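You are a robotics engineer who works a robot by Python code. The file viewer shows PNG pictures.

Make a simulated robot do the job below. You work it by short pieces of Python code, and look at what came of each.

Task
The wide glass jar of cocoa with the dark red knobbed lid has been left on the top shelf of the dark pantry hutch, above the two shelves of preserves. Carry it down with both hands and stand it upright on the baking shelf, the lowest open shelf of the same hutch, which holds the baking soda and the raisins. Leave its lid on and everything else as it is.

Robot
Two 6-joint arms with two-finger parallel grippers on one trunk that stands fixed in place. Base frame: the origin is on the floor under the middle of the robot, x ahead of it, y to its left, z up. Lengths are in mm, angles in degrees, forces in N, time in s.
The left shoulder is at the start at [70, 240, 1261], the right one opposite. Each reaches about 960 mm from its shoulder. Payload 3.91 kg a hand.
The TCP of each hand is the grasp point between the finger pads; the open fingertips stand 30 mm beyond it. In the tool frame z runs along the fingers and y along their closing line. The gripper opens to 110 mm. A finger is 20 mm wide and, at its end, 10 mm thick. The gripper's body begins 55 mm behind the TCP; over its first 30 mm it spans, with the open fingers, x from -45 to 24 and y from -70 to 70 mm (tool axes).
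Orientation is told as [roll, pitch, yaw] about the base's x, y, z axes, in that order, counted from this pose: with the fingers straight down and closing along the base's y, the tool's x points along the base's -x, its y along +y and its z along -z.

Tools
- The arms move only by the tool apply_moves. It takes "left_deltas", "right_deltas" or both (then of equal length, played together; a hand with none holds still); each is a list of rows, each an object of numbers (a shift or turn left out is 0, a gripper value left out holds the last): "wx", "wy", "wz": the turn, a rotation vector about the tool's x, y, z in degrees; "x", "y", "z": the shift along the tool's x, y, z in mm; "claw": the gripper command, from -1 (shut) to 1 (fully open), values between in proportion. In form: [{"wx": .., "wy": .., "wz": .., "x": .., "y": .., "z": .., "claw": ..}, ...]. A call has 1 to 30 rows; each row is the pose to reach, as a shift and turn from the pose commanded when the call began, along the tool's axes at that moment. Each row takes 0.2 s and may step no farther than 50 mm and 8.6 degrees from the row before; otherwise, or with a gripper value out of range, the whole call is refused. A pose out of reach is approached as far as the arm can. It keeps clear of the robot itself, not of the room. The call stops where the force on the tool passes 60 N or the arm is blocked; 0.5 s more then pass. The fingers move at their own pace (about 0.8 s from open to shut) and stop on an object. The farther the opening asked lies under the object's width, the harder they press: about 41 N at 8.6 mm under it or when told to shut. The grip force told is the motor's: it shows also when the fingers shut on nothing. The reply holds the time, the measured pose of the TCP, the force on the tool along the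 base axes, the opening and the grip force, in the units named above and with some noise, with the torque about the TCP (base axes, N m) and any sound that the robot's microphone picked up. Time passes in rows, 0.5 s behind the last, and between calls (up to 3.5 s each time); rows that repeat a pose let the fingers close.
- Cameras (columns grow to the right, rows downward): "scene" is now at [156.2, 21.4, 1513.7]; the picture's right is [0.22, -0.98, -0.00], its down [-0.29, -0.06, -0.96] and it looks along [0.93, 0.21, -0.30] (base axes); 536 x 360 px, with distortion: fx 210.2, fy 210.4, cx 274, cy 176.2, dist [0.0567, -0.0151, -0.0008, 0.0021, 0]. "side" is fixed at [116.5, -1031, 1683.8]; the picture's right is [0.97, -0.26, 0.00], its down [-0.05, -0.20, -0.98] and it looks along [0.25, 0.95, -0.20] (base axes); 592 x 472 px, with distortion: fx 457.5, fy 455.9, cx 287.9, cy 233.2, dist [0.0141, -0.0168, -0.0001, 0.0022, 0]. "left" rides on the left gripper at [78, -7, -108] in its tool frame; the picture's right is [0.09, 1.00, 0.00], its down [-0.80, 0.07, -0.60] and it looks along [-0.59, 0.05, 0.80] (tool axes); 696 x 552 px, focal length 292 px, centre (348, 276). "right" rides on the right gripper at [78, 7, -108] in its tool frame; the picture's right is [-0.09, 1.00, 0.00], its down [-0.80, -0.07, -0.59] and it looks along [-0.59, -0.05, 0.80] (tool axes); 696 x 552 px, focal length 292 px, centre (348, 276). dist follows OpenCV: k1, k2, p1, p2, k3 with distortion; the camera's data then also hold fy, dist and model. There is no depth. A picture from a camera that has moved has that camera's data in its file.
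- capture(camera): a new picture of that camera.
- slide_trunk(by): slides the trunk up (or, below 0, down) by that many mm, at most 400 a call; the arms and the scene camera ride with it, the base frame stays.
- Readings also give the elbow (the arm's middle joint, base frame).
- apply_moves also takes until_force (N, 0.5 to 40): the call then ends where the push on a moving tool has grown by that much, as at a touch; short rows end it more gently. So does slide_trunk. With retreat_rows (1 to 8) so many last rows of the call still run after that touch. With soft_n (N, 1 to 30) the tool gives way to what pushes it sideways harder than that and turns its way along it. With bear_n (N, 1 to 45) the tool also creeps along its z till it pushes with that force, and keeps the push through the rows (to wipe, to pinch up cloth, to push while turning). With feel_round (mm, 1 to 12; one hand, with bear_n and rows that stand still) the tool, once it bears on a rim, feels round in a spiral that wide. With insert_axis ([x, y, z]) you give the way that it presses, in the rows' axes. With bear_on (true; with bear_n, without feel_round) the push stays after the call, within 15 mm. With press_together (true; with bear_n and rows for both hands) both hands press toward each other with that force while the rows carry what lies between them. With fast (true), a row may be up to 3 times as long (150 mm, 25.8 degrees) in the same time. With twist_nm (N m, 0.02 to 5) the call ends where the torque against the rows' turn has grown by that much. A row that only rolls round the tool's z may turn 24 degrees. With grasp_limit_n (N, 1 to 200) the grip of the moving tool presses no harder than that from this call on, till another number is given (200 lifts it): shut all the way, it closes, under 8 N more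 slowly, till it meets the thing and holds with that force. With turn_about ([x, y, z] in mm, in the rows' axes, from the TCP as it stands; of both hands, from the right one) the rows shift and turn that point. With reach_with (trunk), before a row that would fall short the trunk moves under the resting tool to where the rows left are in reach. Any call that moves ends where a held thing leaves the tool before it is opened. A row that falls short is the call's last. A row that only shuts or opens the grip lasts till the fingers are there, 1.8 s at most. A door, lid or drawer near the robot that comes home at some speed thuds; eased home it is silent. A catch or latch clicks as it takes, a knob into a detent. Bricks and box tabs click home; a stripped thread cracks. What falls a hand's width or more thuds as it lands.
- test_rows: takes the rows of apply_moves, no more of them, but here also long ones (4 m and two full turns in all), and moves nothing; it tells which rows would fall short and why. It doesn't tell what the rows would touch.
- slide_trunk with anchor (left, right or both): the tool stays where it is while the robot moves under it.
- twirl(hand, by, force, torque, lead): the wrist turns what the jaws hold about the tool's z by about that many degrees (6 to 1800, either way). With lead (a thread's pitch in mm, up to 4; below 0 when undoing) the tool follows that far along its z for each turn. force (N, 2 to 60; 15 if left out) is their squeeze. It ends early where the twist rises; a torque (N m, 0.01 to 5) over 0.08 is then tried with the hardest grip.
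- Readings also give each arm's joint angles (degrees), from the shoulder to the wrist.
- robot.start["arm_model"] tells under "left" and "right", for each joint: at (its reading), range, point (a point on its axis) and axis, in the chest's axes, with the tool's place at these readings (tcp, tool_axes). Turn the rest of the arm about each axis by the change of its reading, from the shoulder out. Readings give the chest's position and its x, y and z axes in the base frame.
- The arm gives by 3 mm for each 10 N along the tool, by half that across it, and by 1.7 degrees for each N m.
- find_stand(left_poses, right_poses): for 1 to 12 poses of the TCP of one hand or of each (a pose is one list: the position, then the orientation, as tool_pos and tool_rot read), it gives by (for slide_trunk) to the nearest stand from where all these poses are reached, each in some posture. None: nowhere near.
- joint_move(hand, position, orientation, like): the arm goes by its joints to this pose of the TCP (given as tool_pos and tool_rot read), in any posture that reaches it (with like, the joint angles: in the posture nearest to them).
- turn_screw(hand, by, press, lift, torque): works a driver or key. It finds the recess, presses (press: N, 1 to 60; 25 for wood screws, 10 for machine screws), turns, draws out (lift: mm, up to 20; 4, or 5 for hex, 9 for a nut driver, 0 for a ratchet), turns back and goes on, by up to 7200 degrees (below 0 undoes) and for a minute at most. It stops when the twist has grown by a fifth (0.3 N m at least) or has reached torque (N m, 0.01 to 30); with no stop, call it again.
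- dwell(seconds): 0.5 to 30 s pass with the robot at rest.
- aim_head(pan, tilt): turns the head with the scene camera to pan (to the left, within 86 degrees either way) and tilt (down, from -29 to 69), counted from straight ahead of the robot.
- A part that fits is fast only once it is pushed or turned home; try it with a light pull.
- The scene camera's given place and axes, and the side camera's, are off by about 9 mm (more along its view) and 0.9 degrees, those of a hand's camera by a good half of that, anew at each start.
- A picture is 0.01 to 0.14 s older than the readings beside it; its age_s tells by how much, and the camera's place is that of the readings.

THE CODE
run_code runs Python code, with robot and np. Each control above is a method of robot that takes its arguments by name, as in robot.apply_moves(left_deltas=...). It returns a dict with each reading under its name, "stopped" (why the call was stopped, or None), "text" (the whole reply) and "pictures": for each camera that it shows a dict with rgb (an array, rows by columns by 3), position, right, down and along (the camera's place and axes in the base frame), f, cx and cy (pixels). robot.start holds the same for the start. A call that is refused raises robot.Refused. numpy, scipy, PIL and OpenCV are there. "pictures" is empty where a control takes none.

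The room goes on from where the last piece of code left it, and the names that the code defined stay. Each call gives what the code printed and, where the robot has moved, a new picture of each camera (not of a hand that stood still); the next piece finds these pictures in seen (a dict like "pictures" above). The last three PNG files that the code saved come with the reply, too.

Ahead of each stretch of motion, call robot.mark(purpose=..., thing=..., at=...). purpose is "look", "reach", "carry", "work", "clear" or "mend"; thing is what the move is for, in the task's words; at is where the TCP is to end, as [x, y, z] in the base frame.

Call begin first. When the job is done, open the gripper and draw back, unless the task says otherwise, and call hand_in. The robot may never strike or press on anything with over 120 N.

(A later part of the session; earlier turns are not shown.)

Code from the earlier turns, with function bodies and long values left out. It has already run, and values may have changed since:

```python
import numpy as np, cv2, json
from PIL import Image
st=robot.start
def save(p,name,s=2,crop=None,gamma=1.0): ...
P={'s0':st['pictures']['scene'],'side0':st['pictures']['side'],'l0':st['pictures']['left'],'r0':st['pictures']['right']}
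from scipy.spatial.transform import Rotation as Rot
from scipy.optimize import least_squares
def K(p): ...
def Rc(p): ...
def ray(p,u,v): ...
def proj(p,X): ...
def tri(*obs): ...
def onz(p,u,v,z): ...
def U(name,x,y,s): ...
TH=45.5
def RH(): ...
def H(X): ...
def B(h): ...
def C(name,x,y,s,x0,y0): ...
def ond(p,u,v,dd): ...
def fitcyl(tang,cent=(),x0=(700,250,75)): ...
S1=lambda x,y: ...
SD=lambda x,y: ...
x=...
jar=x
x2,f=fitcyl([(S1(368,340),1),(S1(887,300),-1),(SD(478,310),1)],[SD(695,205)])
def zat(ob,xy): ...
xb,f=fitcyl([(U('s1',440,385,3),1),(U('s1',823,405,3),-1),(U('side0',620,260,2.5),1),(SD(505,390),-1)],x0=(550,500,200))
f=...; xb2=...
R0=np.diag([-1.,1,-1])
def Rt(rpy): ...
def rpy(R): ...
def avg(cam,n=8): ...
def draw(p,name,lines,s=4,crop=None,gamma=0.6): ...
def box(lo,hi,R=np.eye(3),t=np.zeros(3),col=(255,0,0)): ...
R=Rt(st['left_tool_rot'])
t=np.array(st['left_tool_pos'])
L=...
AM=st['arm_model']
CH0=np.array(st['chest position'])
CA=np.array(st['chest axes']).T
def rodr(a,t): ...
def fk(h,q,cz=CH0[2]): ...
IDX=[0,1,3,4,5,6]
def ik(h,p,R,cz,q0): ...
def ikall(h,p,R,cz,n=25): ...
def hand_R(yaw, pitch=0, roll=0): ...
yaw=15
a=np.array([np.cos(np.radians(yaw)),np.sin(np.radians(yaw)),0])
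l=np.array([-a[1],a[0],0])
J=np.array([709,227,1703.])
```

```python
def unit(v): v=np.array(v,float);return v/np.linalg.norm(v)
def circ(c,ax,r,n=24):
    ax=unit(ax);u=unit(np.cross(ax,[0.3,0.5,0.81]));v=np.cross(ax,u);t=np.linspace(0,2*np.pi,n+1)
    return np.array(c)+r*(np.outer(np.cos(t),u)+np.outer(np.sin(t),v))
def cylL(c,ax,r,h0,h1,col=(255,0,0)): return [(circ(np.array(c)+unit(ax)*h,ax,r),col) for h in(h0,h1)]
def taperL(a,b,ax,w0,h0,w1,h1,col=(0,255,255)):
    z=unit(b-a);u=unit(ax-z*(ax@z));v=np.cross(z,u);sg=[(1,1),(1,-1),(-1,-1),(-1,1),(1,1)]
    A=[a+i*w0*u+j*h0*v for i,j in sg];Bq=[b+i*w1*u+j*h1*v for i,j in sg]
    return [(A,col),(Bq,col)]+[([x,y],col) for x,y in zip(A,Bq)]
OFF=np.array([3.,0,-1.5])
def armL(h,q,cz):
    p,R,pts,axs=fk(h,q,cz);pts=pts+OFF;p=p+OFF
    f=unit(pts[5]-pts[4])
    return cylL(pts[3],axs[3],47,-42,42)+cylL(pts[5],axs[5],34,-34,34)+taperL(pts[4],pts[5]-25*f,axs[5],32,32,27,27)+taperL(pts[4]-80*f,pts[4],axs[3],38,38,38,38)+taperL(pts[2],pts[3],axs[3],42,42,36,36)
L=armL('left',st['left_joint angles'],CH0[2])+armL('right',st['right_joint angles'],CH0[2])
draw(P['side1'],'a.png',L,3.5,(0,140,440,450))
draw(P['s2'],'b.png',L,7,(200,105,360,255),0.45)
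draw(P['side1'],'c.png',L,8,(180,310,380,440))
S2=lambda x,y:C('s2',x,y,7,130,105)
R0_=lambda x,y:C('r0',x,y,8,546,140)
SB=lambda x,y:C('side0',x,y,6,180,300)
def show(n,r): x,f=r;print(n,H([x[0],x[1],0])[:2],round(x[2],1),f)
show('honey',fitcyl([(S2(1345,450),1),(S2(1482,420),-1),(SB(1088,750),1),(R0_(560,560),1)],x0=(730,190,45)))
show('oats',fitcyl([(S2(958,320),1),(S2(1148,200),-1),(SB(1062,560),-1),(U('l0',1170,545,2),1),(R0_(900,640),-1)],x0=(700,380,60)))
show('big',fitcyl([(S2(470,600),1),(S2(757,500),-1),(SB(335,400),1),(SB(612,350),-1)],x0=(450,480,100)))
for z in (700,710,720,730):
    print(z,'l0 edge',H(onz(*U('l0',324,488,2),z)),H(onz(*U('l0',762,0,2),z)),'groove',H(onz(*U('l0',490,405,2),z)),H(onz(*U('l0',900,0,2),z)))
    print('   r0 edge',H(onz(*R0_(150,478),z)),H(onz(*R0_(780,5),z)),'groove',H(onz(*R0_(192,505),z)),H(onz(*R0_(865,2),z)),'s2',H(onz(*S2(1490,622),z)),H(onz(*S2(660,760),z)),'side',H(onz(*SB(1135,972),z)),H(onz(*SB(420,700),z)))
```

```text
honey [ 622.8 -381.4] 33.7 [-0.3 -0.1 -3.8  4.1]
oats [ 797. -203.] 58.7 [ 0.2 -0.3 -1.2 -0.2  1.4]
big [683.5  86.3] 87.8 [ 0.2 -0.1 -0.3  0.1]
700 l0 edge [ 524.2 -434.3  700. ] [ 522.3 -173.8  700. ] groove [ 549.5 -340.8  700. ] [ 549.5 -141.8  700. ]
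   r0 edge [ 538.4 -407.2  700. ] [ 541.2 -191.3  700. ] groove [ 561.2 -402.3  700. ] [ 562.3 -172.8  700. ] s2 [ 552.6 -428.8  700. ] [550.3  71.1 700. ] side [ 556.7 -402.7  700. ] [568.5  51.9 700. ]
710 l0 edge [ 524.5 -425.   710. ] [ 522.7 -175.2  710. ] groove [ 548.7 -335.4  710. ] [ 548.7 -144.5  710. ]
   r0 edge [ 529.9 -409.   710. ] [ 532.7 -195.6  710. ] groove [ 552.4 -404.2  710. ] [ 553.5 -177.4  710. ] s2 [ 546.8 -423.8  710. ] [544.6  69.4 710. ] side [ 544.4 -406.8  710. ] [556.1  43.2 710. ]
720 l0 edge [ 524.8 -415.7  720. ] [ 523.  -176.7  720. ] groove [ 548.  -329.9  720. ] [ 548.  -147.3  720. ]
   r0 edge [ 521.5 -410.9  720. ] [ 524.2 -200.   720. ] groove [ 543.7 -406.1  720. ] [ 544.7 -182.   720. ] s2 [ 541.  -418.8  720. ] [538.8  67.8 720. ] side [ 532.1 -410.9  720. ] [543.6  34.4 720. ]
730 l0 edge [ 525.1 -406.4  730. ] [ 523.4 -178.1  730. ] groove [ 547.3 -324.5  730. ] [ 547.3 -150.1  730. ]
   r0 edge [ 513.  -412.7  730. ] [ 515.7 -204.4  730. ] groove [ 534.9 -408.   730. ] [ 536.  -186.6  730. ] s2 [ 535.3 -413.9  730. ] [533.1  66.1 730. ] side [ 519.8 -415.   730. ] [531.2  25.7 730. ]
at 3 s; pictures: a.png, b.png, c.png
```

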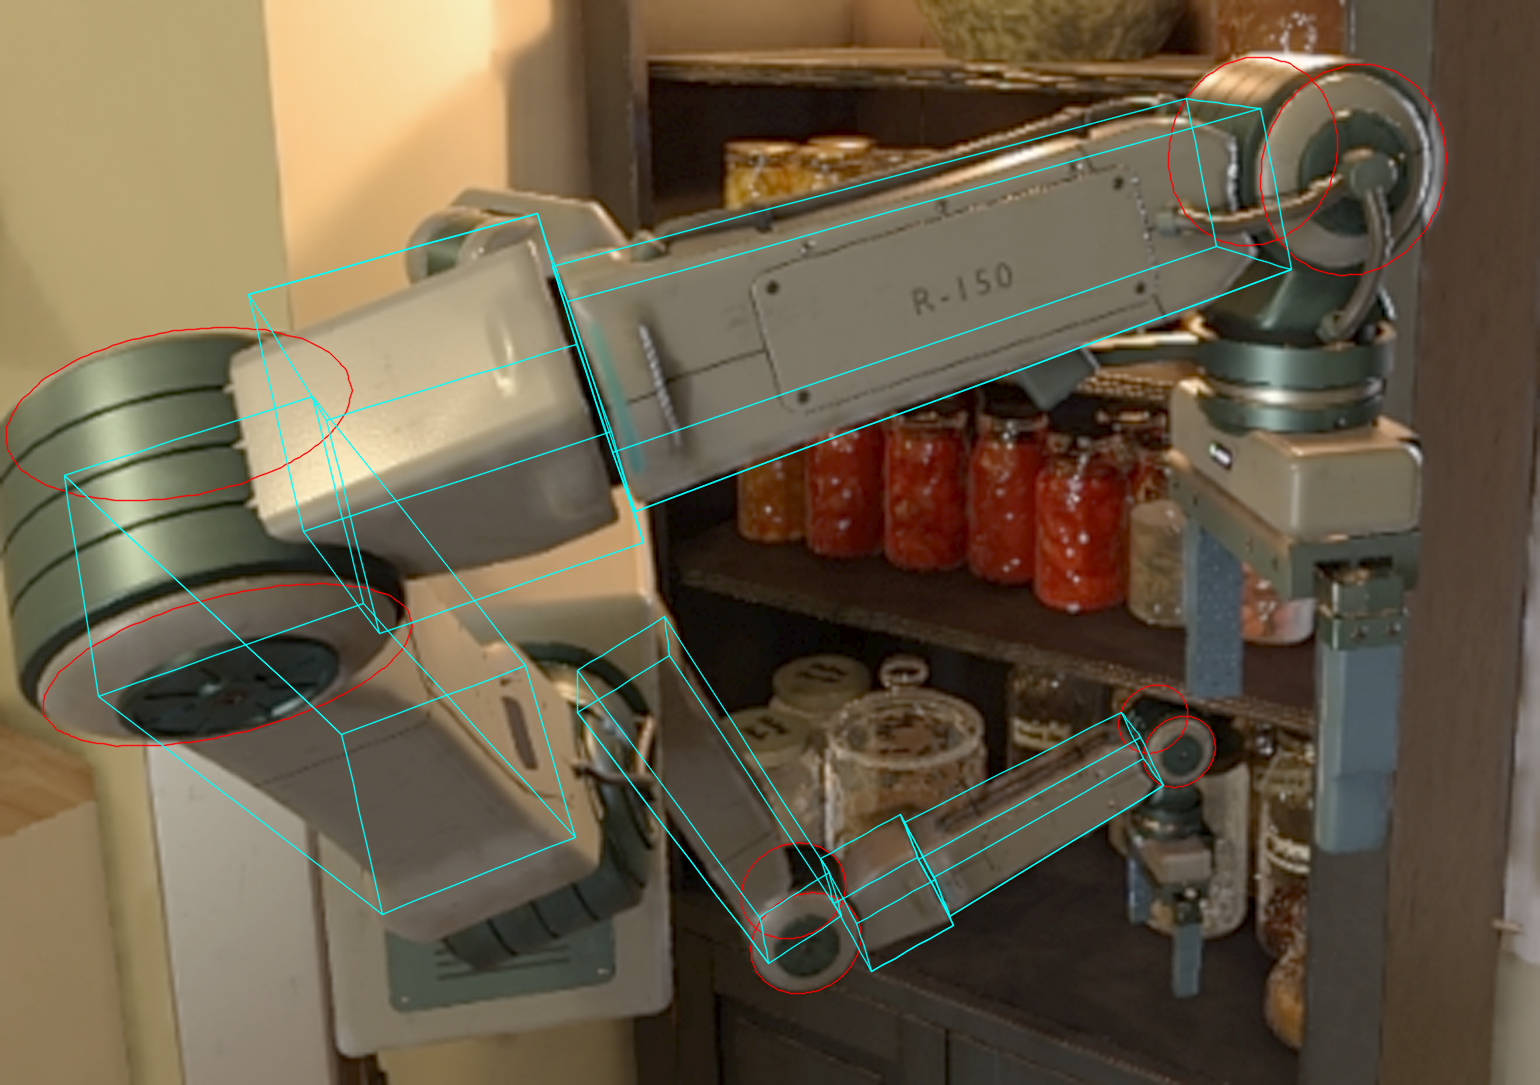

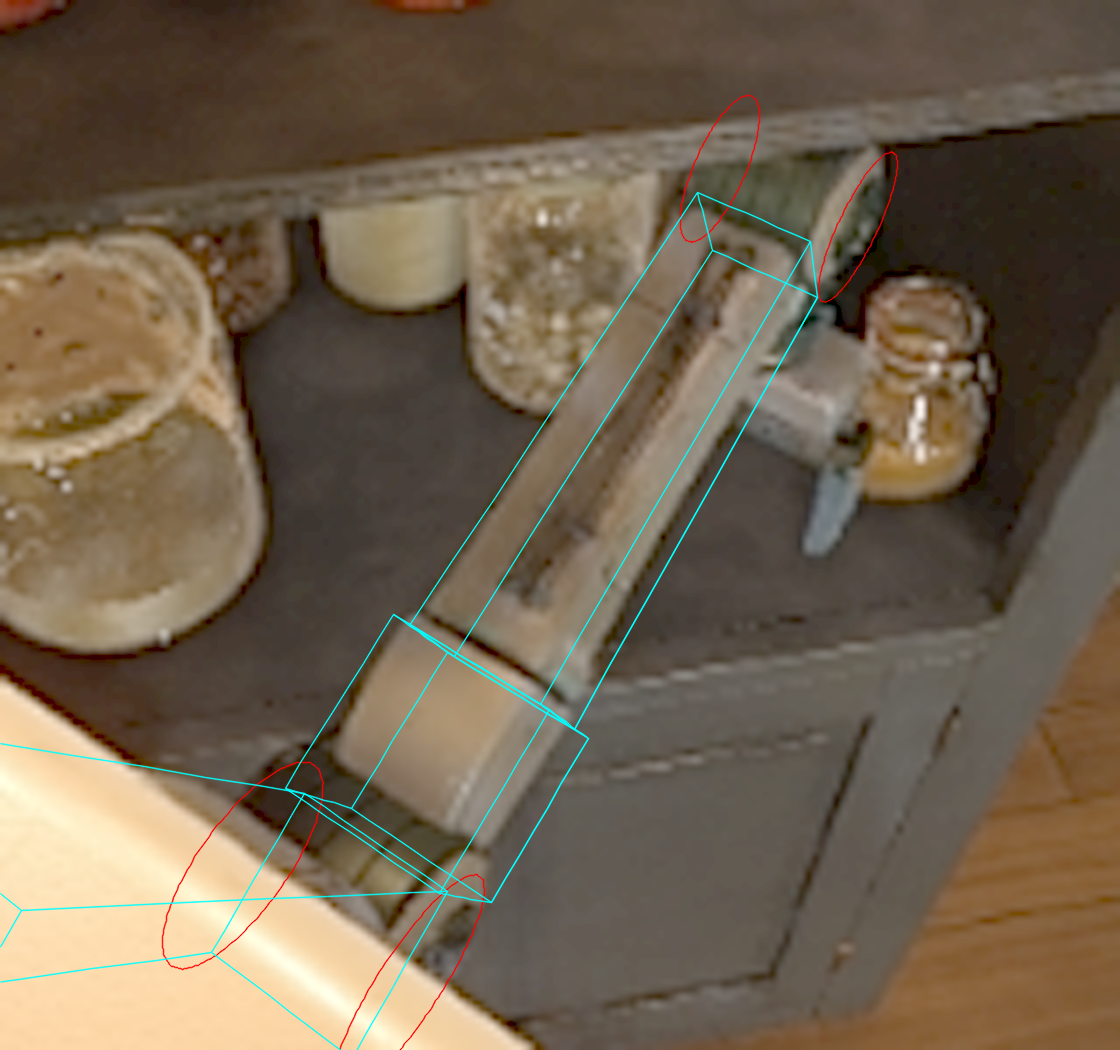

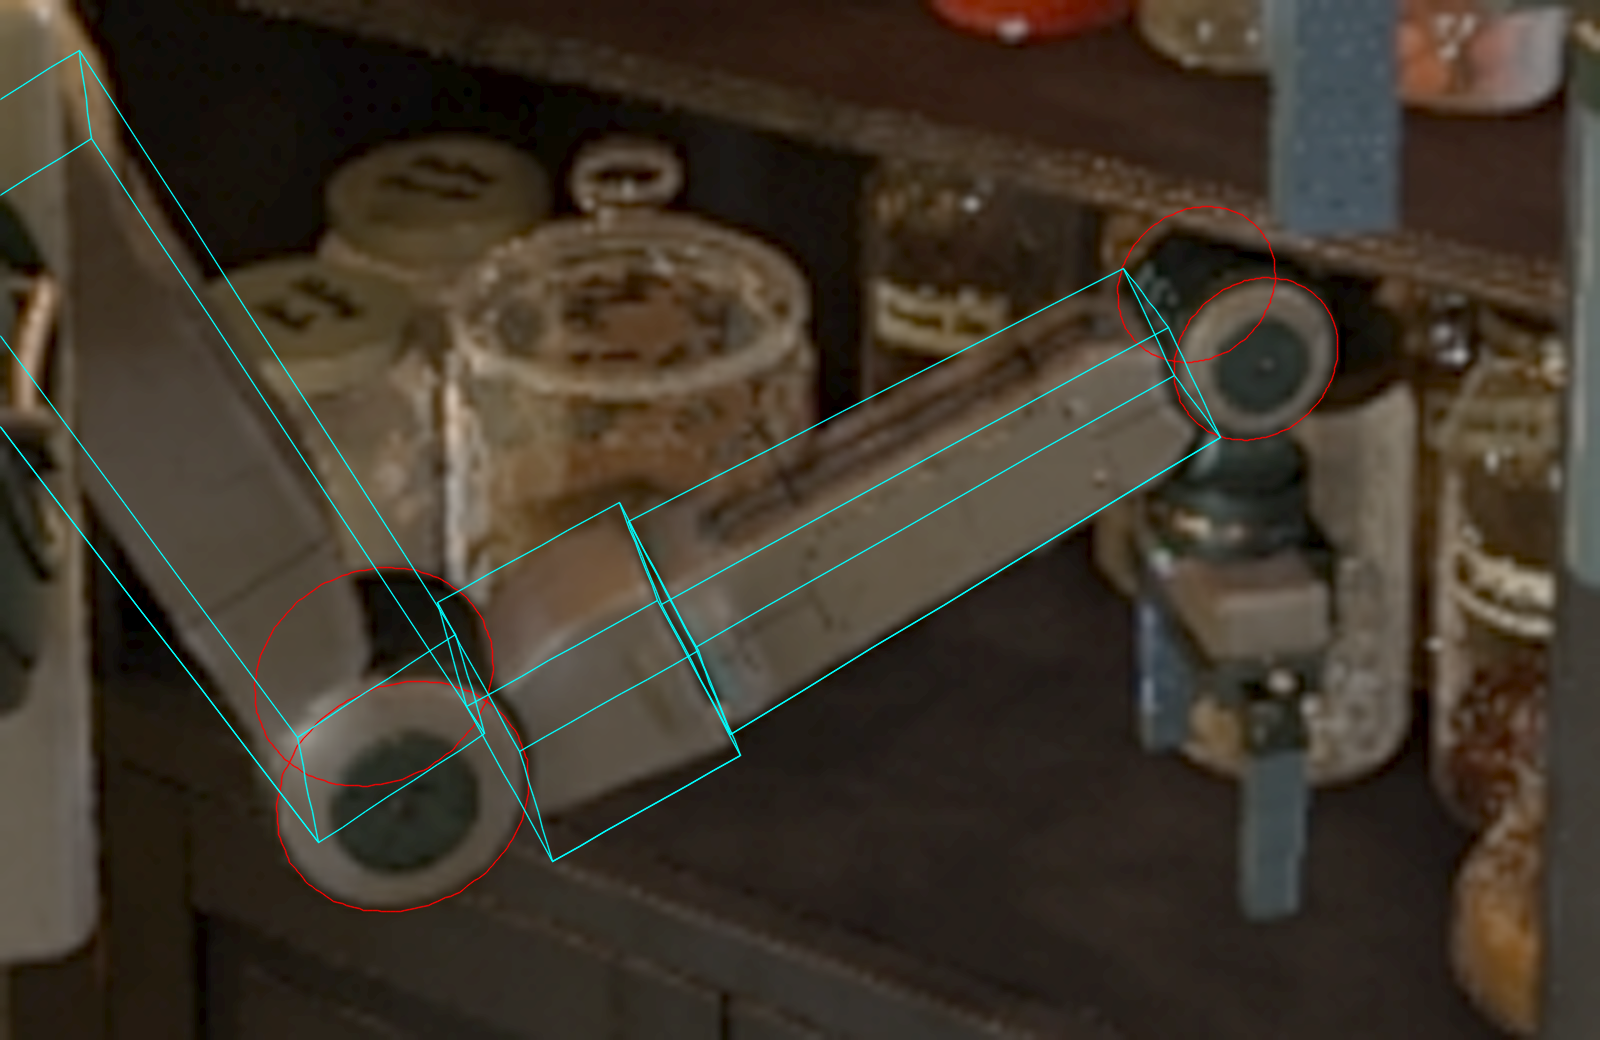

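```python
import itertools,time
def ikn(h,p,R,cz,q0,it=30):
    q=np.array(q0,float).copy()
    for k in range(it):
        a,b,pts,axs=fk(h,q,cz);e=np.r_[p-OFF-a,Rot.from_matrix(R@b.T).as_rotvec()*200]
        if np.linalg.norm(e)<1e-3: break
        J=np.r_[np.cross(axs[IDX],a-pts[IDX]).T,200*axs[IDX].T]
        dq=np.degrees(np.linalg.solve(J.T@J+4*np.eye(6),J.T@e));m=np.abs(dq).max()
        q[IDX]+=dq*min(1,15/m);q[3]=max(q[3],1.)
    return q,np.linalg.norm(e)
def jm(h,q):
    rg=np.array(AM[h]['range'])[IDX];return np.minimum(q[IDX]-rg[:,0],rg[:,1]-q[IDX])
def boxP(lo,hi,s=7):
    g=[np.linspace(a,b,max(2,int(np.ceil((b-a)/s))+1)) for a,b in zip(lo,hi)]
    X=np.array(np.meshgrid(*g,indexing='ij')).reshape(3,-1).T
    return X[(np.isclose(X,lo)|np.isclose(X,hi)).any(1)]
def cylP(r,h0,h1,s=8):
    t=np.linspace(0,2*np.pi,int(2*np.pi*r/s),endpoint=False)
    return np.array([[r*np.cos(a),r*np.sin(a),z] for a in t for z in np.linspace(h0,h1,max(2,int((h1-h0)/s)+1))])
def fingP(w):
    f=np.r_[boxP([-10,w/2,0],[10,w/2+10,30],5),boxP([-11,w/2,-40],[11,w/2+14,0],6)]
    return np.r_[f,f*[1,-1,1]]
def baseP(w):
    f=boxP([-14,w/2,-55],[14,w/2+17,-40],6);return np.r_[f,f*[1,-1,1]]
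BODY=np.r_[boxP([-24,-68,-106],[24,68,-55]),cylP(36,-160,-106)]
MOTOR=boxP([-45,-30,-110],[-24,30,-62])
def camP(h):
    y=-7 if h=='left' else 7
    return np.r_[boxP([66,y-16,-136],[102,y+16,-100]),boxP([30,y-10,-132],[70,y+10,-120])]
ELB=cylP(47,-42,42,10);WR=cylP(34,-36,36,8)
def taperP(L,w0,w1,s=8):
    X=boxP([-w0,-w0,0],[w0,w0,L],s);k=1+(w1/w0-1)*X[:,2]/L;X[:,:2]*=k[:,None];return X
FA=taperP(222,32,27);FB=taperP(85,37,37,10);UA=taperP(290,42,36,14)
def frm(z,x):
    z=unit(z);x=unit(x-z*(x@z));return np.array([x,np.cross(z,x),z])
_fc={}
def hand_parts(h,p,R,w):
    k=(h,round(w))
    if k not in _fc: _fc[k]=dict(fing=fingP(w),body=np.r_[BODY,baseP(w)],motor=MOTOR,cam=camP(h))
    return {n:X@R.T+p for n,X in _fc[k].items()}
def parts(h,q,cz,w):
    p,R,pts,axs=fk(h,q,cz);p=p+OFF;pts=pts+OFF;f=unit(pts[5]-pts[4])
    d=hand_parts(h,p,R,w)
    d.update(wrist=WR@frm(axs[5],f)+pts[5],fore=np.r_[FA@frm(f,axs[5])+pts[4],FB@frm(-f,axs[3])+pts[4]],elbow=ELB@frm(axs[3],f)+pts[3],upper=UA@frm(pts[3]-pts[2],axs[3])+pts[2])
    return d
def sdbox(X,lo,hi):
    q=np.maximum(np.array(lo)-X,X-np.array(hi));return np.linalg.norm(np.maximum(q,0),axis=1)+np.minimum(q.max(1),0)
def sdcyl(X,c,r,z0,z1):
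    q=np.c_[np.hypot(X[:,0]-c[0],X[:,1]-c[1])-r,np.maximum(z0-X[:,2],X[:,2]-z1)];return np.linalg.norm(np.maximum(q,0),axis=1)+np.minimum(q.max(1),0)
def sdrev(X,c,prof):
    rz=np.c_[np.hypot(X[:,0]-c[0],X[:,1]-c[1]),X[:,2]];prof=np.array(prof,float);d=np.full(len(X),1e9)
    pp=np.r_[[[0,prof[0,1]]],prof,[[0,prof[-1,1]]]]
    for a,b in zip(pp[:-1],pp[1:]):
        t=np.clip((rz-a)@(b-a)/((b-a)@(b-a)),0,1);d=np.minimum(d,np.linalg.norm(rz-a-t[:,None]*(b-a),axis=1))
    ins=(rz[:,1]>prof[0,1])&(rz[:,1]<prof[-1,1])&(rz[:,0]<np.interp(rz[:,1],prof[:,1],prof[:,0]))
    return np.where(ins,-d,d)
G=dict(df=524,ds=547,sR=-410,sW=-468,zt=1628,z3=1374,z2=1104,zb=723,bowl=(741,-56),bprof=[(105,1628),(166,1758),(174,1761),(175,1816)],jar=np.array([659,-347.]),jr=80.)
def ENV():
    g=G
    return dict(stileR=lambda X:sdbox(X,[g['df'],-492,0],[g['ds'],g['sR'],2150]),wallR=lambda X:sdbox(X,[g['ds'],-492,0],[960,g['sW'],2150]),
      stileL=lambda X:sdbox(X,[g['df'],262,0],[g['ds'],355,2150]),arch=lambda X:sdbox(X,[g['df'],-492,1915],[g['ds'],355,2150]),
      top=lambda X:sdbox(X,[g['ds'],-480,g['zt']-25],[960,340,g['zt']]),sh3=lambda X:sdbox(X,[g['ds'],-480,g['z3']-25],[960,340,g['z3']]),sh2=lambda X:sdbox(X,[g['ds'],-480,g['z2']-25],[960,340,g['z2']]),
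      jars3=lambda X:sdbox(X,[590,-440,g['z3']],[960,320,g['z3']+200]),jars2=lambda X:sdbox(X,[590,-440,g['z2']],[960,320,g['z2']+200]),
      cab=lambda X:sdbox(X,[g['df']-3,-492,0],[960,355,g['zb']]),bowl=lambda X:sdrev(X,g['bowl'],g['bprof']),
      honey=lambda X:sdcyl(X,g.get('honey',(665,-410)),g.get('honeyr',55),g['zb'],880),oats=lambda X:sdcyl(X,(797,-203),62,g['zb'],1000),rais=lambda X:sdcyl(X,(790,-345),62,g['zb'],1000),big=lambda X:sdcyl(X,(680,86),95,g['zb'],1020))
E=ENV()
def clr(pt,top=3,jar=None):
    out=[]
    for n,X in pt.items():
        Xh=H(X);c=Xh.mean(0);rad=np.linalg.norm(Xh-c,axis=1).max()
        for m,f in E.items():
            if f(c[None])[0]-rad>90: continue
            out.append((round(float(f(Xh).min()),1),n,m))
        if jar is not None: out.append((round(float(sdjar(Xh,jar).min()),1),n,'JAR'))
    out.sort();return (out+[(90.,'','')]*top)[:top]
def sdjar(Xh,j):
    r=G['jr'];z=j[2];return sdrev(Xh,j[:2],[(r,z),(r,z+140),(r-5,z+156),(r-5,z+190),(16,z+195),(16,z+214)])
print(clr(parts('left',np.array(st['left_joint angles']),CH0[2],110),5))
print('honey',H(onz(*S2(1400,500),723)),H(onz(*U('l0',555,576,2),723)),H(onz(*R0_(450,540),723)),H(onz(*SB(1130,832),723)), H(tri(S2(1412,315),R0_(640,770))[0]))
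def grasp_pose(h,J,al,yaw,pitch,roll,z,cz_=30):
    # al: base yaw of the tangent at the contact; contact at tool (x=-+10, z=cz_)
    sg=1 if h=='left' else -1
    n=sg*np.array([-np.sin(np.radians(al)),np.cos(np.radians(al)),0]);R=hand_R(yaw,pitch,roll)
    c=np.array([J[0],J[1],z])+G['jr']*n
    sx=-np.sign(R[:,0]@n)
    return c-R@np.array([10*sx,0,cz_]),R
Jb=B([*G['jar'],G['zt']])
qL0=np.array([120,0,0,50,0,-70,90.]);qR0=np.array([125,-22,0,30,0,-60,90.])
for cz in (1100,1130,1160,1200):
  print('trunk',cz)
  for yaw in (10,15,20,25):
    p,R=grasp_pose('left',Jb,yaw,yaw,0,0,1706,24);q,e=ikn('left',p,R,cz,qL0);print(' L',yaw,q,round(e,1),clr(parts('left',q,cz,60),4))
  for al,yaw in ((-5,28),(-10,28),(-10,32),(-15,32)):
    p,R=grasp_pose('right',Jb,al,yaw,0,0,1690);q,e=ikn('right',p,R,cz,qR0);print(' R',al,yaw,q,round(e,1),clr(parts('right',q,cz,60),3))
```

```text
[(19.2, 'wrist', 'sh2'), (37.9, 'fore', 'sh2'), (44.3, 'wrist', 'jars2'), (63.0, 'fore', 'jars2'), (63.8, 'motor', 'honey')]
honey [ 635.8 -397.   723. ] [ 622.  -374.1  723. ] [ 629.  -352.2  723. ] [ 632.4 -371.7  723. ] [ 654.8 -381.3  852. ]
trunk 1100
 L 10 [126.4   3.2   0.   41.7  -7.6 -77.9  89.7] 0.0 [(-12.4, 'fore', 'top'), (-5.6, 'motor', 'bowl'), (-3.7, 'body', 'bowl'), (10.0, 'body', 'top')]
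 L 15 [126.    1.6   0.   43.  -14.  -79.1  91.7] 0.0 [(-0.1, 'fore', 'top'), (1.7, 'motor', 'bowl'), (4.1, 'body', 'bowl'), (10.0, 'body', 'top')]
 L 20 [125.9  -0.1   0.   43.6 -20.4 -80.2  93.7] 0.0 [(9.9, 'motor', 'bowl'), (10.0, 'body', 'top'), (11.8, 'body', 'bowl'), (14.9, 'fore', 'top')]
 L 25 [125.9  -1.8   0.   43.5 -26.8 -81.   95.7] 0.0 [(10.0, 'body', 'top'), (19.4, 'motor', 'bowl'), (20.6, 'body', 'bowl'), (28.5, 'fing', 'bowl')]
 R -5 28 [142.5 -20.1   0.    1.4  17.8 -49.1 -84.2] 22.5 [(-3.6, 'fing', 'stileR'), (8.6, 'fing', 'top'), (15.8, 'body', 'stileR')]
 R -10 28 [135.7 -20.5   0.   16.   13.8 -57.  -81.6] 15.5 [(0.4, 'fing', 'stileR'), (9.5, 'fing', 'top'), (21.4, 'body', 'stileR')]
 R -10 32 [133.5 -19.6   0.   19.5  18.2 -58.1 -84.5] 14.7 [(-2.8, 'fing', 'stileR'), (8.1, 'fing', 'top'), (20.0, 'body', 'stileR')]
 R -15 32 [143.1 -19.7   0.    1.   24.2 -49.3 -89. ] 14.4 [(5.9, 'fing', 'stileR'), (12.4, 'fing', 'top'), (21.6, 'body', 'stileR')]
trunk 1130
 L 10 [120.2   3.5   0.   52.2  -7.1 -82.1  89.2] 0.0 [(-11.7, 'fore', 'top'), (-5.6, 'motor', 'bowl'), (-3.7, 'body', 'bowl'), (-0.7, 'fore', 'sh3')]
 L 15 [119.9   1.7   0.   53.3 -13.6 -83.2  90.8] 0.0 [(-3.8, 'fore', 'top'), (1.7, 'motor', 'bowl'), (4.1, 'body', 'bowl'), (6.1, 'fore', 'sh3')]
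 L 20 [119.8  -0.1   0.   53.8 -20.2 -84.   92.2] 0.0 [(9.9, 'motor', 'bowl'), (10.0, 'body', 'top'), (10.9, 'fore', 'top'), (11.8, 'body', 'bowl')]
 L 25 [119.9  -1.9   0.   53.7 -26.8 -84.6  93.8] 0.0 [(10.0, 'body', 'top'), (19.4, 'motor', 'bowl'), (20.6, 'body', 'bowl'), (25.7, 'fore', 'top')]
 R -5 28 [131.5 -21.5   0.   20.5  13.3 -57.9 -82.9] 0.0 [(6.3, 'fing', 'stileR'), (10.3, 'body', 'stileR'), (18.0, 'fing', 'top')]
 R -10 28 [130.  -21.8   0.   24.3  12.3 -60.2 -82.1] 0.0 [(10.1, 'fing', 'stileR'), (16.6, 'body', 'stileR'), (18.0, 'fing', 'top')]
 R -10 32 [129.7 -20.7   0.   24.2  17.9 -59.6 -85.7] 0.0 [(7.0, 'fing', 'stileR'), (11.6, 'body', 'stileR'), (18.0, 'fing', 'top')]
 R -15 32 [128.6 -21.    0.   27.1  17.  -61.4 -84.9] 0.0 [(11.8, 'fing', 'stileR'), (18.0, 'fing', 'top'), (18.6, 'body', 'stileR')]
trunk 1160
 L 10 [114.8   3.7   0.   60.6  -6.7 -85.2  89. ] 0.0 [(-10.8, 'fore', 'top'), (-7.7, 'elbow', 'sh3'), (-5.6, 'motor', 'bowl'), (-3.7, 'body', 'bowl')]
 L 15 [114.6   1.8   0.   61.6 -13.4 -86.2  90.1] 0.0 [(-7.3, 'fore', 'top'), (-0.9, 'elbow', 'sh3'), (0.0, 'fore', 'sh3'), (1.7, 'motor', 'bowl')]
 L 20 [114.6  -0.1   0.   62.1 -20.1 -86.8  91.2] 0.0 [(3.5, 'fore', 'sh3'), (8.0, 'fore', 'top'), (8.3, 'elbow', 'sh3'), (9.9, 'motor', 'bowl')]
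 L 25 [114.6  -2.    0.   62.  -26.9 -87.3  92.3] 0.0 [(10.0, 'body', 'top'), (14.5, 'fore', 'sh3'), (18.5, 'elbow', 'sh3'), (19.4, 'motor', 'bowl')]
 R -5 28 [121.6 -22.9   0.   37.    8.9 -65.1 -81.9] 0.0 [(6.3, 'fing', 'stileR'), (10.3, 'body', 'stileR'), (18.0, 'fing', 'top')]
 R -10 28 [121.  -23.2   0.   39.    8.4 -66.6 -81.5] 0.0 [(10.1, 'fing', 'stileR'), (16.6, 'body', 'stileR'), (18.0, 'fing', 'top')]
 R -10 32 [120.7 -22.1   0.   38.9  13.8 -65.9 -84.4] 0.0 [(7.0, 'fing', 'stileR'), (11.6, 'body', 'stileR'), (18.0, 'fing', 'top')]
 R -15 32 [120.2 -22.4   0.   40.7  13.2 -67.1 -83.9] 0.0 [(11.8, 'fing', 'stileR'), (18.0, 'fing', 'top'), (18.6, 'body', 'stileR')]
trunk 1200
 L 10 [108.3   4.1   0.   70.1  -6.1 -88.3  88.9] 0.0 [(-9.5, 'fore', 'top'), (-8.7, 'elbow', 'sh3'), (-5.6, 'motor', 'bowl'), (-3.7, 'body', 'bowl')]
 L 15 [108.2   2.    0.   71.  -13.1 -89.1  89.6] 0.0 [(-8.9, 'elbow', 'sh3'), (-8.9, 'fore', 'top'), (1.4, 'fore', 'sh3'), (1.7, 'motor', 'bowl')]
 L 20 [108.2  -0.1   0.   71.4 -20.1 -89.6  90.2] 0.0 [(-3.8, 'elbow', 'sh3'), (2.0, 'fore', 'sh3'), (4.5, 'fore', 'top'), (9.9, 'motor', 'bowl')]
 L 25 [108.2  -2.2   0.   71.3 -27.1 -89.9  90.8] 0.0 [(4.2, 'fore', 'sh3'), (6.5, 'elbow', 'sh3'), (10.0, 'body', 'top'), (19.4, 'motor', 'bowl')]
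 R -5 28 [112.7 -24.8   0.   50.    5.1 -70.  -82.4] 0.0 [(6.3, 'fing', 'stileR'), (10.3, 'body', 'stileR'), (18.0, 'fing', 'top')]
 R -10 28 [112.3 -25.2   0.   51.5   4.6 -71.2 -82.2] 0.0 [(10.1, 'fing', 'stileR'), (16.6, 'body', 'stileR'), (18.0, 'fing', 'top')]
 R -10 32 [112.  -24.    0.   51.4  10.1 -70.5 -84.5] 0.0 [(7.0, 'fing', 'stileR'), (11.6, 'body', 'stileR'), (18.0, 'fing', 'top')]
 R -15 32 [111.7 -24.4   0.   52.8   9.6 -71.6 -84.2] 0.0 [(11.8, 'fing', 'stileR'), (18.0, 'fing', 'top'), (18.6, 'body', 'stileR')]
at 3 s; pictures: none, as the robot has not moved
```

```python
from scipy.optimize import minimize
from scipy.spatial import cKDTree
G['honey']=(660,-388);G['honeyr']=44
def ENV2():
    e=ENV();e['knob1']=lambda X:sdbox(X,[478,-118,585],[524,-82,621]);e['knob2']=lambda X:sdbox(X,[478,-60,585],[524,-24,621]);return e
E=ENV2()
def jarP(j):
    r=G['jr'];X=np.r_[cylP(r,12,140,10),cylP(r-4,150,190,10),cylP(16,195,214,10)];return X+B(j)
def cmin(pt,skip=()):
    best=(90.,'','')
    for n,X in pt.items():
        Xh=H(X);c=Xh.mean(0);rad=np.linalg.norm(Xh-c,axis=1).max()
        for m,f in E.items():
            if (n,m) in skip or f(c[None])[0]-rad>best[0]: continue
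            v=float(f(Xh).min())
            if v<best[0]: best=(v,n,m)
    return best
SK={('body','cab'),('body','top'),('jar','cab'),('jar','top')}
def evalplace(x,cz,qL,qR,zs,rollR=0,verbose=False):
    d,s,ga,yr=x[:4];Jb=B([d,s,zs])
    p,R=grasp_pose('left',Jb,ga,ga,0,0,zs+85,18);a,e1=ikn('left',p,R,cz,qL)
    p,R=grasp_pose('right',Jb,ga,yr,0,rollR,zs+85);b,e2=ikn('right',p,R,cz,qR)
    cl=cmin(parts('left',a,cz,60),SK);cr=cmin(parts('right',b,cz,60),SK);cj=cmin({'jar':jarP([d,s,zs])},SK)
    m=min(jm('left',a).min(),jm('right',b).min(),(b[3]-18)/3)
    if verbose: print(np.array(x),cz,a,b,round(e1+e2,1),[(round(c[0],1),)+c[1:] for c in(cl,cr,cj)],round(m,1))
    return min(cl[0],cr[0],cj[0])-20*max(0,1.3-m)-5*(e1+e2)
t0=time.time()
for cz,qL,qR,x0 in [(507,[90,-10,0,100,-30,-90,90],[90,-20,0,80,50,-80,-90],[605,-255,30,75]),(1260,[0,-5,0,70,40,50,40],[30,-20,0,40,-50,50,-40],[610,-245,30,58]),(1330,[0,-5,0,70,40,50,40],[30,-20,0,40,-50,50,-40],[610,-235,30,55])]:
    f=lambda x:-evalplace([612,x[0],x[1],x[2]],cz,qL,qR,723)
    x0=np.array(x0[1:],float);s=minimize(f,x0,method='Nelder-Mead',options=dict(maxfev=120,initial_simplex=np.r_[[x0],x0+np.diag([15,8,8])]))
    evalplace([612,*s.x],cz,qL,qR,723,verbose=True);print(time.time()-t0)
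```

```text
[ 612.  -262.5   35.2   84.1] 507 [  80.3   -7.1    0.   116.2  -43.2 -101.4   77.8] [  87.7  -20.2    0.    61.    67.   -77.5 -118.8] 0.0 [(-9.2, 'elbow', 'cab'), (-9.4, 'body', 'stileR'), (10.5, 'jar', 'honey')] 2.8
1.408757209777832
[ 612.  -233.6   -2.2   71.9] 1260 [ -8.2  18.1   0.   91.3   3.8   7.2 104.1] [  15.2  -21.7    0.    61.5 -105.3   62.2  -12.8] 0.0 [(37.8, 'wrist', 'big'), (37.8, 'cam', 'stileR'), (37.8, 'jar', 'honey')] 1.3
3.013841152191162
[ 612.  -228.8   13.4   58.5] 1330 [-9.   9.2  0.  82.8 47.6 20.1 53.7] [ 15.9 -21.7   0.   47.8 -89.5  47.6 -32.6] 0.0 [(41.0, 'fing', 'cab'), (41.0, 'fing', 'cab'), (42.3, 'jar', 'honey')] 1.3
4.401286840438843
at 3 s; pictures: none, as the robot has not moved
```

```python
def nm(f,x0,st_,n=150):
    x0=np.array(x0,float);return minimize(f,x0,method='Nelder-Mead',options=dict(maxfev=n,initial_simplex=np.r_[[x0],x0+np.diag(st_)])).x
qLb=[0,5,0,80,40,40,40];qRb=[20,-20,0,50,-90,50,-30]
for cz in (1140,1170,1200,1230,1260):
  for kap in (50,60):
    x=nm(lambda x:-evalplace([615,x[0],x[1],x[1]+kap],cz,qLb,qRb,723),[-245,15],[15,8],80)
    evalplace([615,x[0],x[1],x[1]+kap],cz,qLb,qRb,723,verbose=True)
def evalmid(x,kap,cz,z,verbose=False):
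    Jb=np.array([x[0],x[1],z-85]);ga=x[2]
    p,R=grasp_pose('left',Jb,ga,ga,0,0,z,18);a,e1=ikn('left',p,R,cz,[30,-10,0,130,20,-70,90])
    p,R=grasp_pose('right',Jb,ga,ga+kap,0,0,z);b,e2=ikn('right',p,R,cz,[30,-10,0,120,20,-70,-90])
    cl=cmin(parts('left',a,cz,60));cr=cmin(parts('right',b,cz,60));cj=cmin({'jar':jarP(H(Jb))})
    m=min(jm('left',a).min(),jm('right',b).min())
    if verbose: print(kap,x,a,b,round(e1+e2,1),[(round(c[0],1),)+c[1:] for c in(cl,cr,cj)],round(m,1))
    return m-max(0,35-min(cl[0],cr[0],cj[0]))-e1-e2
for kap in (30,40,50,60,70):
    x=nm(lambda x:-evalmid(x,kap,1200,1200),[570,30,-kap/2],[15,15,5],120);evalmid(x,kap,1200,1200,True)
```

```text
[ 615.  -263.4   24.6   74.6] 1140 [ -7.2   2.    0.  112.9 121.6  29.6 -33.1] [  24.4  -21.7    0.    68.4 -111.5   66.9    4.6] 0.0 [(41.0, 'fing', 'cab'), (0.8, 'body', 'stileR'), (8.8, 'jar', 'honey')] 1.3
[ 615.  -264.5   15.2   75.2] 1140 [ -6.9   9.1   0.  112.  136.5  23.7 -39.6] [  22.7  -21.7    0.    71.1 -112.    68.3    5.4] 0.0 [(41.0, 'fing', 'cab'), (7.7, 'cam', 'stileR'), (7.7, 'jar', 'honey')] 1.3
[ 615.  -261.    21.9   71.9] 1170 [ -8.2   4.1   0.  108.8 117.2  25.4 -25.3] [  22.   -21.7    0.    67.1 -110.3   63.7    0.6] 0.0 [(41.0, 'fing', 'cab'), (7.7, 'cam', 'stileR'), (11.0, 'jar', 'honey')] 1.3
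[ 615.  -258.8   13.6   73.6] 1170 [ -8.1  10.2   0.  108.1 129.3  19.3 -30.5] [  20.8  -21.7    0.    68.9 -110.7   66.     1.2] 0.0 [(41.0, 'fing', 'cab'), (13.1, 'cam', 'stileR'), (13.1, 'jar', 'honey')] 1.3
[ 615.  -255.9   19.9   69.9] 1200 [ -9.1   5.8   0.  104.7 109.5  22.  -14.9] [  20.1  -21.7    0.    64.8 -108.4   60.8   -3.9] 0.0 [(41.0, 'fing', 'cab'), (15.9, 'cam', 'stileR'), (15.8, 'jar', 'honey')] 1.3
[ 615.  -252.2   12.1   72.1] 1200 [ -9.   11.3   0.  103.8 117.9  15.4 -17.4] [  19.2  -21.7    0.    66.2 -108.9   63.5   -3.4] 0.0 [(41.0, 'fing', 'cab'), (19.2, 'cam', 'stileR'), (19.2, 'jar', 'honey')] 1.3
[ 615.  -248.7   18.2   68.2] 1230 [ -9.8   7.2   0.  100.3  98.4  19.5  -1.4] [  18.8  -21.7    0.    61.6 -105.9   58.3   -9.1] 0.0 [(41.0, 'fing', 'cab'), (22.6, 'cam', 'stileR'), (22.5, 'jar', 'honey')] 1.3
[ 615.  -245.1   10.4   70.4] 1230 [-9.5 12.2  0.  99.2 99.8 12.3  2.3] [  17.8  -21.7    0.    63.1 -106.7   60.9   -8.4] 0.0 [(41.0, 'fing', 'cab'), (25.9, 'cam', 'stileR'), (25.9, 'jar', 'honey')] 1.3
[ 615.  -241.    16.3   66.3] 1260 [-10.1   8.5   0.   95.5  83.9  17.7  15.2] [  17.7  -21.7    0.    58.  -102.6   55.7  -14.8] 0.0 [(41.0, 'fing', 'cab'), (29.8, 'cam', 'stileR'), (29.8, 'jar', 'honey')] 1.3
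[ 615.  -237.6    8.5   68.5] 1260 [-9.6 13.   0.  94.2 72.9 10.9 30.5] [  16.7  -21.7    0.    59.5 -103.8   58.2  -13.9] 0.0 [(40.1, 'wrist', 'cab'), (33.0, 'cam', 'stileR'), (33.0, 'jar', 'honey')] 1.3
30 [589.5  -5.8 -13.6] [ 26.5 -36.    0.  131.8  -3.9 -71.2  59.5] [  24.2  -36.     0.   140.3   -0.1  -79.2 -122.4] 0.0 [(35.0, 'fing', 'stileR'), (90.0, '', ''), (35.0, 'jar', 'stileR')] -13.0
40 [583.8  -0.1 -17.4] [ 28.1 -29.8   0.  132.1   2.2 -74.6  63.4] [  25.4  -29.8    0.   141.2    7.9  -84.  -117.8] 0.0 [(35.0, 'fing', 'stileR'), (90.0, '', ''), (35.0, 'jar', 'stileR')] -6.8
50 [578.1   5.4 -21.2] [ 29.3 -23.9   0.  132.    8.6 -76.9  67.1] [  26.5  -23.9    0.   141.6   16.4  -86.9 -113.1] 0.0 [(35.1, 'fing', 'stileR'), (90.0, '', ''), (35.0, 'jar', 'stileR')] -0.9
60 [571.5  13.3 -23.3] [ 29.9 -19.7   0.  132.5  12.9 -78.1  69.9] [  27.8  -16.6    0.   140.7   27.8  -87.7 -107.7] 0.0 [(40.2, 'fing', 'stileR'), (90.0, '', ''), (35.0, 'jar', 'stileR')] 3.3
70 [551.3  37.7 -20.1] [ 28.6 -16.9   0.  137.8  11.6 -80.7  73. ] [  29.3  -10.5    0.   137.6   44.1  -87.3 -105.3] 0.0 [(66.3, 'body', 'sh2'), (90.0, '', ''), (39.1, 'jar', 'stileR')] 6.1
at 3 s; pictures: none, as the robot has not moved
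```

```python
print('hutch2 corner',onz(*U('r0',737,498,2),0),onz(*U('s2',1270,693,3),0))
Jb=B([*G['jar'],G['zt']]);cz0=CH0[2]
pL1,RL1=grasp_pose('left',Jb,20,20,0,0,1710,24);pR1,RR1=grasp_pose('right',Jb,-10,29,0,0,1705)
pLp=pL1-185*RL1[:,2];pRp=pR1-150*RR1[:,2]
qLp,e=ikn('left',pLp,RL1,cz0,qL0);print(pLp,qLp,e,clr(parts('left',qLp,cz0,60)))
qRp,e=ikn('right',pRp,RR1,cz0,qR0);print(pRp,qRp,e,clr(parts('right',qRp,cz0,60)))
def gap(a,b):
    A=np.concatenate(list(a.values()));na=np.concatenate([[k]*len(v) for k,v in a.items()]);Bq=np.concatenate(list(b.values()));nb=np.concatenate([[k]*len(v) for k,v in b.items()])
    d,i=cKDTree(A).query(Bq);j=d.argmin();return round(float(d[j]),1),str(na[i[j]]),str(nb[j])
print(gap(parts('left',qLp,cz0,60),parts('right',qRp,cz0,60)), gap(hand_parts('left',pL1,RL1,60),hand_parts('right',pR1,RR1,60)))
qRs=np.array(st['right_joint angles']);qLs=np.array(st['left_joint angles'])
pRi=np.array([540,-90,1680.]);RRi=hand_R(25,0,0)
qRi,e=ikn('right',pRi,RRi,cz0,qR0);print(qRi,e)
for tgt,pt in((qRi,pRi),(qRp,pRp)):
  for t in np.linspace(0,1,9):
    q=qRs+(tgt-qRs)*t;p,R,pts,_=fk('right',q,cz0);v=p-st['right_tool_pos'];u=unit(pt-st['right_tool_pos'])
    print(round(t,2),p,round(np.linalg.norm(v-u*(u@v))),pts[3],clr(parts('right',q,cz0,110),1))
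print()
for t in np.linspace(0,1,13):
    q=qLs+(qLp-qLs)*t;p,R,pts,_=fk('left',q,cz0);print(round(t,2),q,H(p),clr(parts('left',q,cz0,110),2))
```

```text
hutch2 corner [1211.8 -478.8    0. ] [1252.5 -451.5    0. ]
[ 482.2  239.9 1710. ] [ 105.   -10.7    0.   103.3  -33.9 -115.3   77.1] 7.670128903800185e-05 [(42.5, 'fing', 'top'), (50.4, 'elbow', 'sh3'), (62.6, 'fing', 'bowl')]
[ 542.9   52.  1705. ] [100.8 -27.7   0.   89.6   1.8 -99.1 -84.7] 0.0005730160388561314 [(90.3, 'fing', 'stileR'), (90.0, '', ''), (90.0, '', '')]
(63.7, 'cam', 'motor') (37.1, 'cam', 'motor')
[  97.7  -11.4    0.   101.7   14.4 -108.3  -83.8] 0.00014611313432695943
0.0 [ 348.5 -530.2 1440.9] 4 [   2.3 -543.1 1531.1] [(90.0, '', '')]
0.12 [ 363.  -585.5 1394.8] 37 [   6.8 -613.9 1421.1] [(90.0, '', '')]
0.25 [ 409.9 -604.8 1352.6] 101 [  56.  -648.2 1310.4] [(90.0, '', '')]
0.38 [ 480.1 -586.  1333.4] 169 [ 142.7 -642.7 1221.6] [(90.0, '', '')]
0.5 [ 556.1 -530.7 1350.2] 221 [ 250.2 -597.9 1171. ] [(90.0, '', '')]
0.62 [ 616.5 -444.3 1405.4] 238 [ 356.1 -518.2 1165.9] [(90.0, '', '')]
0.75 [ 641.  -335.  1491.2] 208 [ 437.6 -411.3 1202. ] [(90.0, '', '')]
0.88 [ 615.9 -213.2 1590.5] 126 [ 476.7 -287.8 1265.4] [(90.0, '', '')]
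1.0 [ 537.   -90.  1681.5] 3 [ 464.5 -159.7 1335.1] [(90.0, '', '')]
0.0 [ 348.5 -530.2 1440.9] 4 [   2.3 -543.1 1531.1] [(90.0, '', '')]
0.12 [ 373.1 -596.6 1390.6] 47 [  12.  -619.7 1408.9] [(90.0, '', '')]
0.25 [ 435.1 -619.5 1342.1] 126 [  73.5 -650.5 1287.7] [(90.0, '', '')]
0.38 [ 523.8 -593.6 1319.6] 212 [ 175.4 -631.8 1195.5] [(90.0, '', '')]
0.5 [ 617.1 -519.9 1339.6] 280 [ 294.3 -565.8 1151.4] [(90.0, '', '')]
0.62 [ 686.8 -404.9 1405.3] 304 [ 400.6 -460.6 1160.4] [(90.0, '', '')]
0.75 [ 706.3 -260.4 1505.4] 267 [ 466.9 -328.8 1212.4] [(90.0, '', '')]
0.88 [ 658.3 -102.2 1615.8] 162 [ 475.1 -186.3 1284.8] [(109.6, 'fing', 'stileR')]
1.0 [ 539.9   52.  1706.5] 3 [ 421.9  -50.5 1349.3] [(90.3, 'fing', 'stileR')]

0.0 [  24.9    0.     0.    89.3    0.1 -114.1    0. ] [ 588.5 -258.1  837.3] [(19.2, 'wrist', 'sh2'), (37.9, 'fore', 'sh2')]
0.08 [  31.6   -0.9    0.    90.5   -2.7 -114.2    6.4] [ 619.9 -291.2  908.5] [(-26.1, 'wrist', 'jars2'), (-12.1, 'fore', 'sh2')]
0.17 [  38.2   -1.8    0.    91.6   -5.6 -114.3   12.9] [ 644.7 -317.2  984.7] [(-62.5, 'wrist', 'jars2'), (-43.0, 'body', 'jars2')]
0.25 [  44.9   -2.7    0.    92.8   -8.4 -114.4   19.3] [ 662.3 -335.8 1064.6] [(-76.9, 'motor', 'jars2'), (-69.5, 'body', 'jars2')]
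0.33 [  51.6   -3.6    0.    94.   -11.2 -114.5   25.7] [ 672.6 -346.7 1146.6] [(-95.5, 'body', 'jars2'), (-92.3, 'motor', 'jars2')]
0.42 [  58.3   -4.5    0.    95.2  -14.1 -114.6   32.1] [ 675.4 -349.7 1229.2] [(-99.9, 'fing', 'jars2'), (-69.9, 'body', 'jars2')]
0.5 [  64.9   -5.3    0.    96.3  -16.9 -114.7   38.6] [ 670.8 -344.9 1311.2] [(-47.6, 'fing', 'jars2'), (-46.9, 'motor', 'jars3')]
0.58 [  71.6   -6.2    0.    97.5  -19.8 -114.8   45. ] [ 659.  -332.6 1390.9] [(-64.9, 'fing', 'jars3'), (-61.0, 'motor', 'jars3')]
0.67 [  78.3   -7.1    0.    98.7  -22.6 -114.9   51.4] [ 640.2 -313.1 1467. ] [(-77.1, 'fing', 'jars3'), (-34.4, 'motor', 'jars3')]
0.75 [  85.    -8.     0.    99.8  -25.4 -115.    57.8] [ 615.  -286.7 1538.2] [(-55.5, 'fing', 'jars3'), (-12.4, 'body', 'top')]
0.83 [  91.6   -8.9    0.   101.   -28.3 -115.1   64.3] [ 583.9 -254.2 1603.4] [(-24.8, 'fing', 'jars3'), (-8.5, 'motor', 'top')]
0.92 [  98.3   -9.8    0.   102.2  -31.1 -115.2   70.7] [ 547.7 -216.3 1661.4] [(-5.1, 'fing', 'top'), (23.2, 'fing', 'jars3')]
1.0 [ 105.   -10.7    0.   103.3  -33.9 -115.3   77.1] [ 507.  -173.7 1711.5] [(18.2, 'fing', 'top'), (50.4, 'elbow', 'sh3')]
at 3 s; pictures: none, as the robot has not moved
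```

```python
from scipy.special import comb
from scipy.spatial.transform import Slerp
print('chest corner',tri(U('s2',545,592,3),U('side0',470,775,2.5)),[onz(*U('s2',545,592,3),z) for z in (1340,1360,1380)])
pLA=np.array([515,165,1710.]);RLA=hand_R(0,3,0)
qLA,e=ikn('left',pLA,RLA,cz0,qL0);print(qLA,e,clr(parts('left',qLA,cz0,60)))
def bez(Cp,ts):
    n=len(Cp)-1;return np.array([sum(comb(n,i)*t**i*(1-t)**(n-i)*Cp[i] for i in range(n+1)) for t in ts])
def sub(pt,k=4): return {n:X[::k] for n,X in pt.items()}
ts=np.linspace(0,1,25)
def mkC(x):
    Cp=[qLs]
    for v in x.reshape(-1,6): q=np.zeros(7);q[IDX]=v;Cp.append(q)
    return np.array(Cp+[qLA])
def res(x):
    Q=bez(mkC(x),ts);r=[];ps=[];Rs=[]
    for t,q in zip(ts,Q):
        p,R,pts,_=fk('left',q,cz0);ps.append(p);Rs.append(R)
        c=cmin(sub(parts('left',q,cz0,110 if t<.2 else 60),5))[0]
        r.append(6*max(0,min(36,19+t*120)-c));r+=list(20*np.maximum(0,min(4,0.8+t*30)-jm('left',q)));r.append(10*max(0,-16-q[1]))
    r+=list(np.diff(ps,axis=0).ravel());r+=list(3*np.diff(Q,axis=0).ravel())
    r+=list(np.ravel([200*Rot.from_matrix(b@a.T).as_rotvec() for a,b in zip(Rs[:-1],Rs[1:])]))
    return np.array(r)
x0=np.array([[5,-8,105,0,-105,10],[10,-15,135,5,-105,40],[70,-15,135,0,-110,70]],float).ravel()
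t0=time.time();s=least_squares(res,x0,diff_step=None,max_nfev=25,x_scale=10);print(time.time()-t0,s.cost)
QL=bez(mkC(s.x),np.linspace(0,1,401))
for q in QL[::20]:
    p,R,pts,_=fk('left',q,cz0);print(q,p,clr(parts('left',q,cz0,60),2))
```

```text
chest corner (array([ 165.1,  237.1, 1208.3]), array([10.7, 10.7])) [array([ 146.7,  136.4, 1340. ]), array([ 142.2,  120.6, 1360. ]), array([ 137.8,  104.8, 1380. ])]
[ 102.4  -12.2    0.   102.8  -13.  -111.9   87.1] 1.0639465815606083e-05 [(56.2, 'elbow', 'sh3'), (58.3, 'fing', 'top'), (80.0, 'fore', 'sh3')]
25.140383005142212 30315.148933867422
[  24.9    0.     0.    89.3    0.1 -114.1    0. ] [596.6 238.8 837.3] [(19.2, 'wrist', 'sh2'), (37.9, 'fore', 'sh2')]
[  17.8   -4.     0.    97.6   -0.7 -108.     3.9] [571.5 201.8 826.4] [(32.7, 'wrist', 'sh2'), (54.2, 'fore', 'sh2')]
[  13.3   -7.2    0.   105.1   -0.7 -104.1    7.9] [554.9 175.4 840. ] [(31.9, 'wrist', 'sh2'), (69.1, 'fore', 'sh2')]
[  11.    -9.8    0.   111.8   -0.1 -101.9   12. ] [546.3 157.7 869.5] [(33.9, 'wrist', 'sh2'), (66.0, 'body', 'sh2')]
[  10.5  -11.7    0.   117.7    0.9 -101.1   16.2] [543.3 146.1 909.2] [(42.2, 'wrist', 'sh2'), (57.0, 'body', 'sh2')]
[  11.7  -13.3    0.   122.8    2.1 -101.4   20.6] [543.7 138.7 955. ] [(46.1, 'motor', 'sh2'), (53.5, 'wrist', 'sh2')]
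[  14.3  -14.4    0.   127.1    3.4 -102.3   25. ] [ 545.6  134.  1004.3] [(35.7, 'motor', 'sh2'), (47.4, 'body', 'sh2')]
[  17.9  -15.2    0.   130.6    4.5 -103.7   29.6] [ 547.8  130.9 1055.3] [(32.4, 'motor', 'sh2'), (38.4, 'body', 'sh2')]
[  22.6  -15.7    0.   133.3    5.5 -105.2   34.3] [ 549.6  129.  1106.9] [(37.4, 'body', 'sh2'), (37.7, 'fing', 'sh2')]
[  27.9  -16.     0.   135.2    6.1 -106.8   39.1] [ 550.7  127.9 1158.4] [(37.8, 'fing', 'sh2'), (58.0, 'body', 'sh2')]
[  33.8  -16.2    0.   136.3    6.4 -108.2   43.9] [ 551.2  127.6 1209.5] [(70.8, 'fing', 'stileR'), (73.7, 'fing', 'sh2')]
[  40.2  -16.3    0.   136.6    6.3 -109.4   48.8] [ 551.1  127.9 1260.5] [(64.9, 'motor', 'sh3'), (72.5, 'fing', 'stileR')]
[  46.8  -16.2    0.   136.1    5.7 -110.3   53.6] [ 550.4  128.9 1311.4] [(51.0, 'motor', 'sh3'), (58.0, 'fing', 'sh3')]
[  53.6  -16.     0.   134.8    4.6 -110.9   58.5] [ 549.1  130.6 1362.5] [(41.0, 'fing', 'sh3'), (45.7, 'motor', 'sh3')]
[  60.6  -15.8    0.   132.6    3.  -111.1   63.3] [ 547.   132.8 1414. ] [(34.6, 'fing', 'sh3'), (53.7, 'body', 'sh3')]
[  67.5  -15.5    0.   129.7    1.  -111.1   67.9] [ 544.   135.7 1465.7] [(63.6, 'fing', 'sh3'), (67.4, 'body', 'sh3')]
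[  74.5  -15.1    0.   125.9   -1.3 -110.9   72.4] [ 540.   139.2 1517.3] [(68.7, 'fing', 'top'), (78.4, 'fing', 'jars3')]
[  81.5  -14.6    0.   121.4   -4.  -110.7   76.6] [ 535.   143.6 1568.4] [(47.6, 'fing', 'top'), (69.6, 'motor', 'top')]
[  88.4  -14.     0.   116.    -7.  -110.6   80.5] [ 528.7  149.1 1618.4] [(40.4, 'fing', 'top'), (67.3, 'motor', 'top')]
[  95.4  -13.2    0.   109.8  -10.  -110.9   84. ] [ 521.2  156.  1666.4] [(37.9, 'fing', 'top'), (59.5, 'elbow', 'sh3')]
[ 102.4  -12.2    0.   102.8  -13.  -111.9   87.1] [ 512.   165.  1711.5] [(56.2, 'elbow', 'sh3'), (58.3, 'fing', 'top')]
at 3 s; pictures: none, as the robot has not moved
```

```python
def row(p0,R0_,p,R,claw=None):
    d=R0_.T@(p-p0);w=Rot.from_matrix(R0_.T@R).as_rotvec(degrees=True)
    r=dict(x=float(d[0]),y=float(d[1]),z=float(d[2]),wx=float(w[0]),wy=float(w[1]),wz=float(w[2]))
    if claw is not None: r['claw']=float(claw)
    return r
def ang(A,Bm): return np.degrees(Rot.from_matrix(A.T@Bm).magnitude())
def ease(n,k=3):
    v=np.ones(n)
    for i in range(k): v[i]=min(v[i],(i+1)/(k+1));v[-1-i]=min(v[-1-i],(i+1)/(k+1))
    return np.cumsum(v)/v.sum()
def pose(r,h): return np.array(r[h+'_tool_pos'],float),Rt(r[h+'_tool_rot'])
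def brief(r):
    print('stopped:',r['stopped'],'t',r['clock'],'chest',r['chest position'])
    for h in('left','right'): print(h,r[h+'_tool_pos'],r[h+'_tool_rot'],'F',r[h+'_force'],'M',r[h+'_moment'],'w',r[h+'_grip_width'],'q',r[h+'_joint angles'])
    known=set(st.keys())
    for k in r:
        if k not in known: print(k,':',r[k])
now=robot.capture(camera='side');brief(now)
FK=[fk('left',q,cz0) for q in QL]
m=np.r_[0,np.cumsum([max(np.linalg.norm(b[0]-a[0])/50,ang(a[1],b[1])/8.6,np.linalg.norm(b[2][5]-a[2][5])/50) for a,b in zip(FK[:-1],FK[1:])])]
ii=np.searchsorted(m,ease(30)*m[-1]-1e-9)
p0,Rl0=pose(now,'left')
rowsL=[row(p0,Rl0,FK[i][0]+OFF,FK[i][1],0.09) for i in ii]
print(m[-1]);print(robot.test_rows(left_deltas=rowsL)['text'])
```

```text
Traceback (most recent call last):
  File "code14", line 19, in <module>
    now=robot.capture(camera='side');brief(now)
                                     ~~~~~^^^^^
  File "code14", line 14, in brief
    print('stopped:',r['stopped'],'t',r['clock'],'chest',r['chest position'])
                                      ~^^^^^^^^^
KeyError: 'clock'
at 3 s; pictures: none, as the robot has not moved
```

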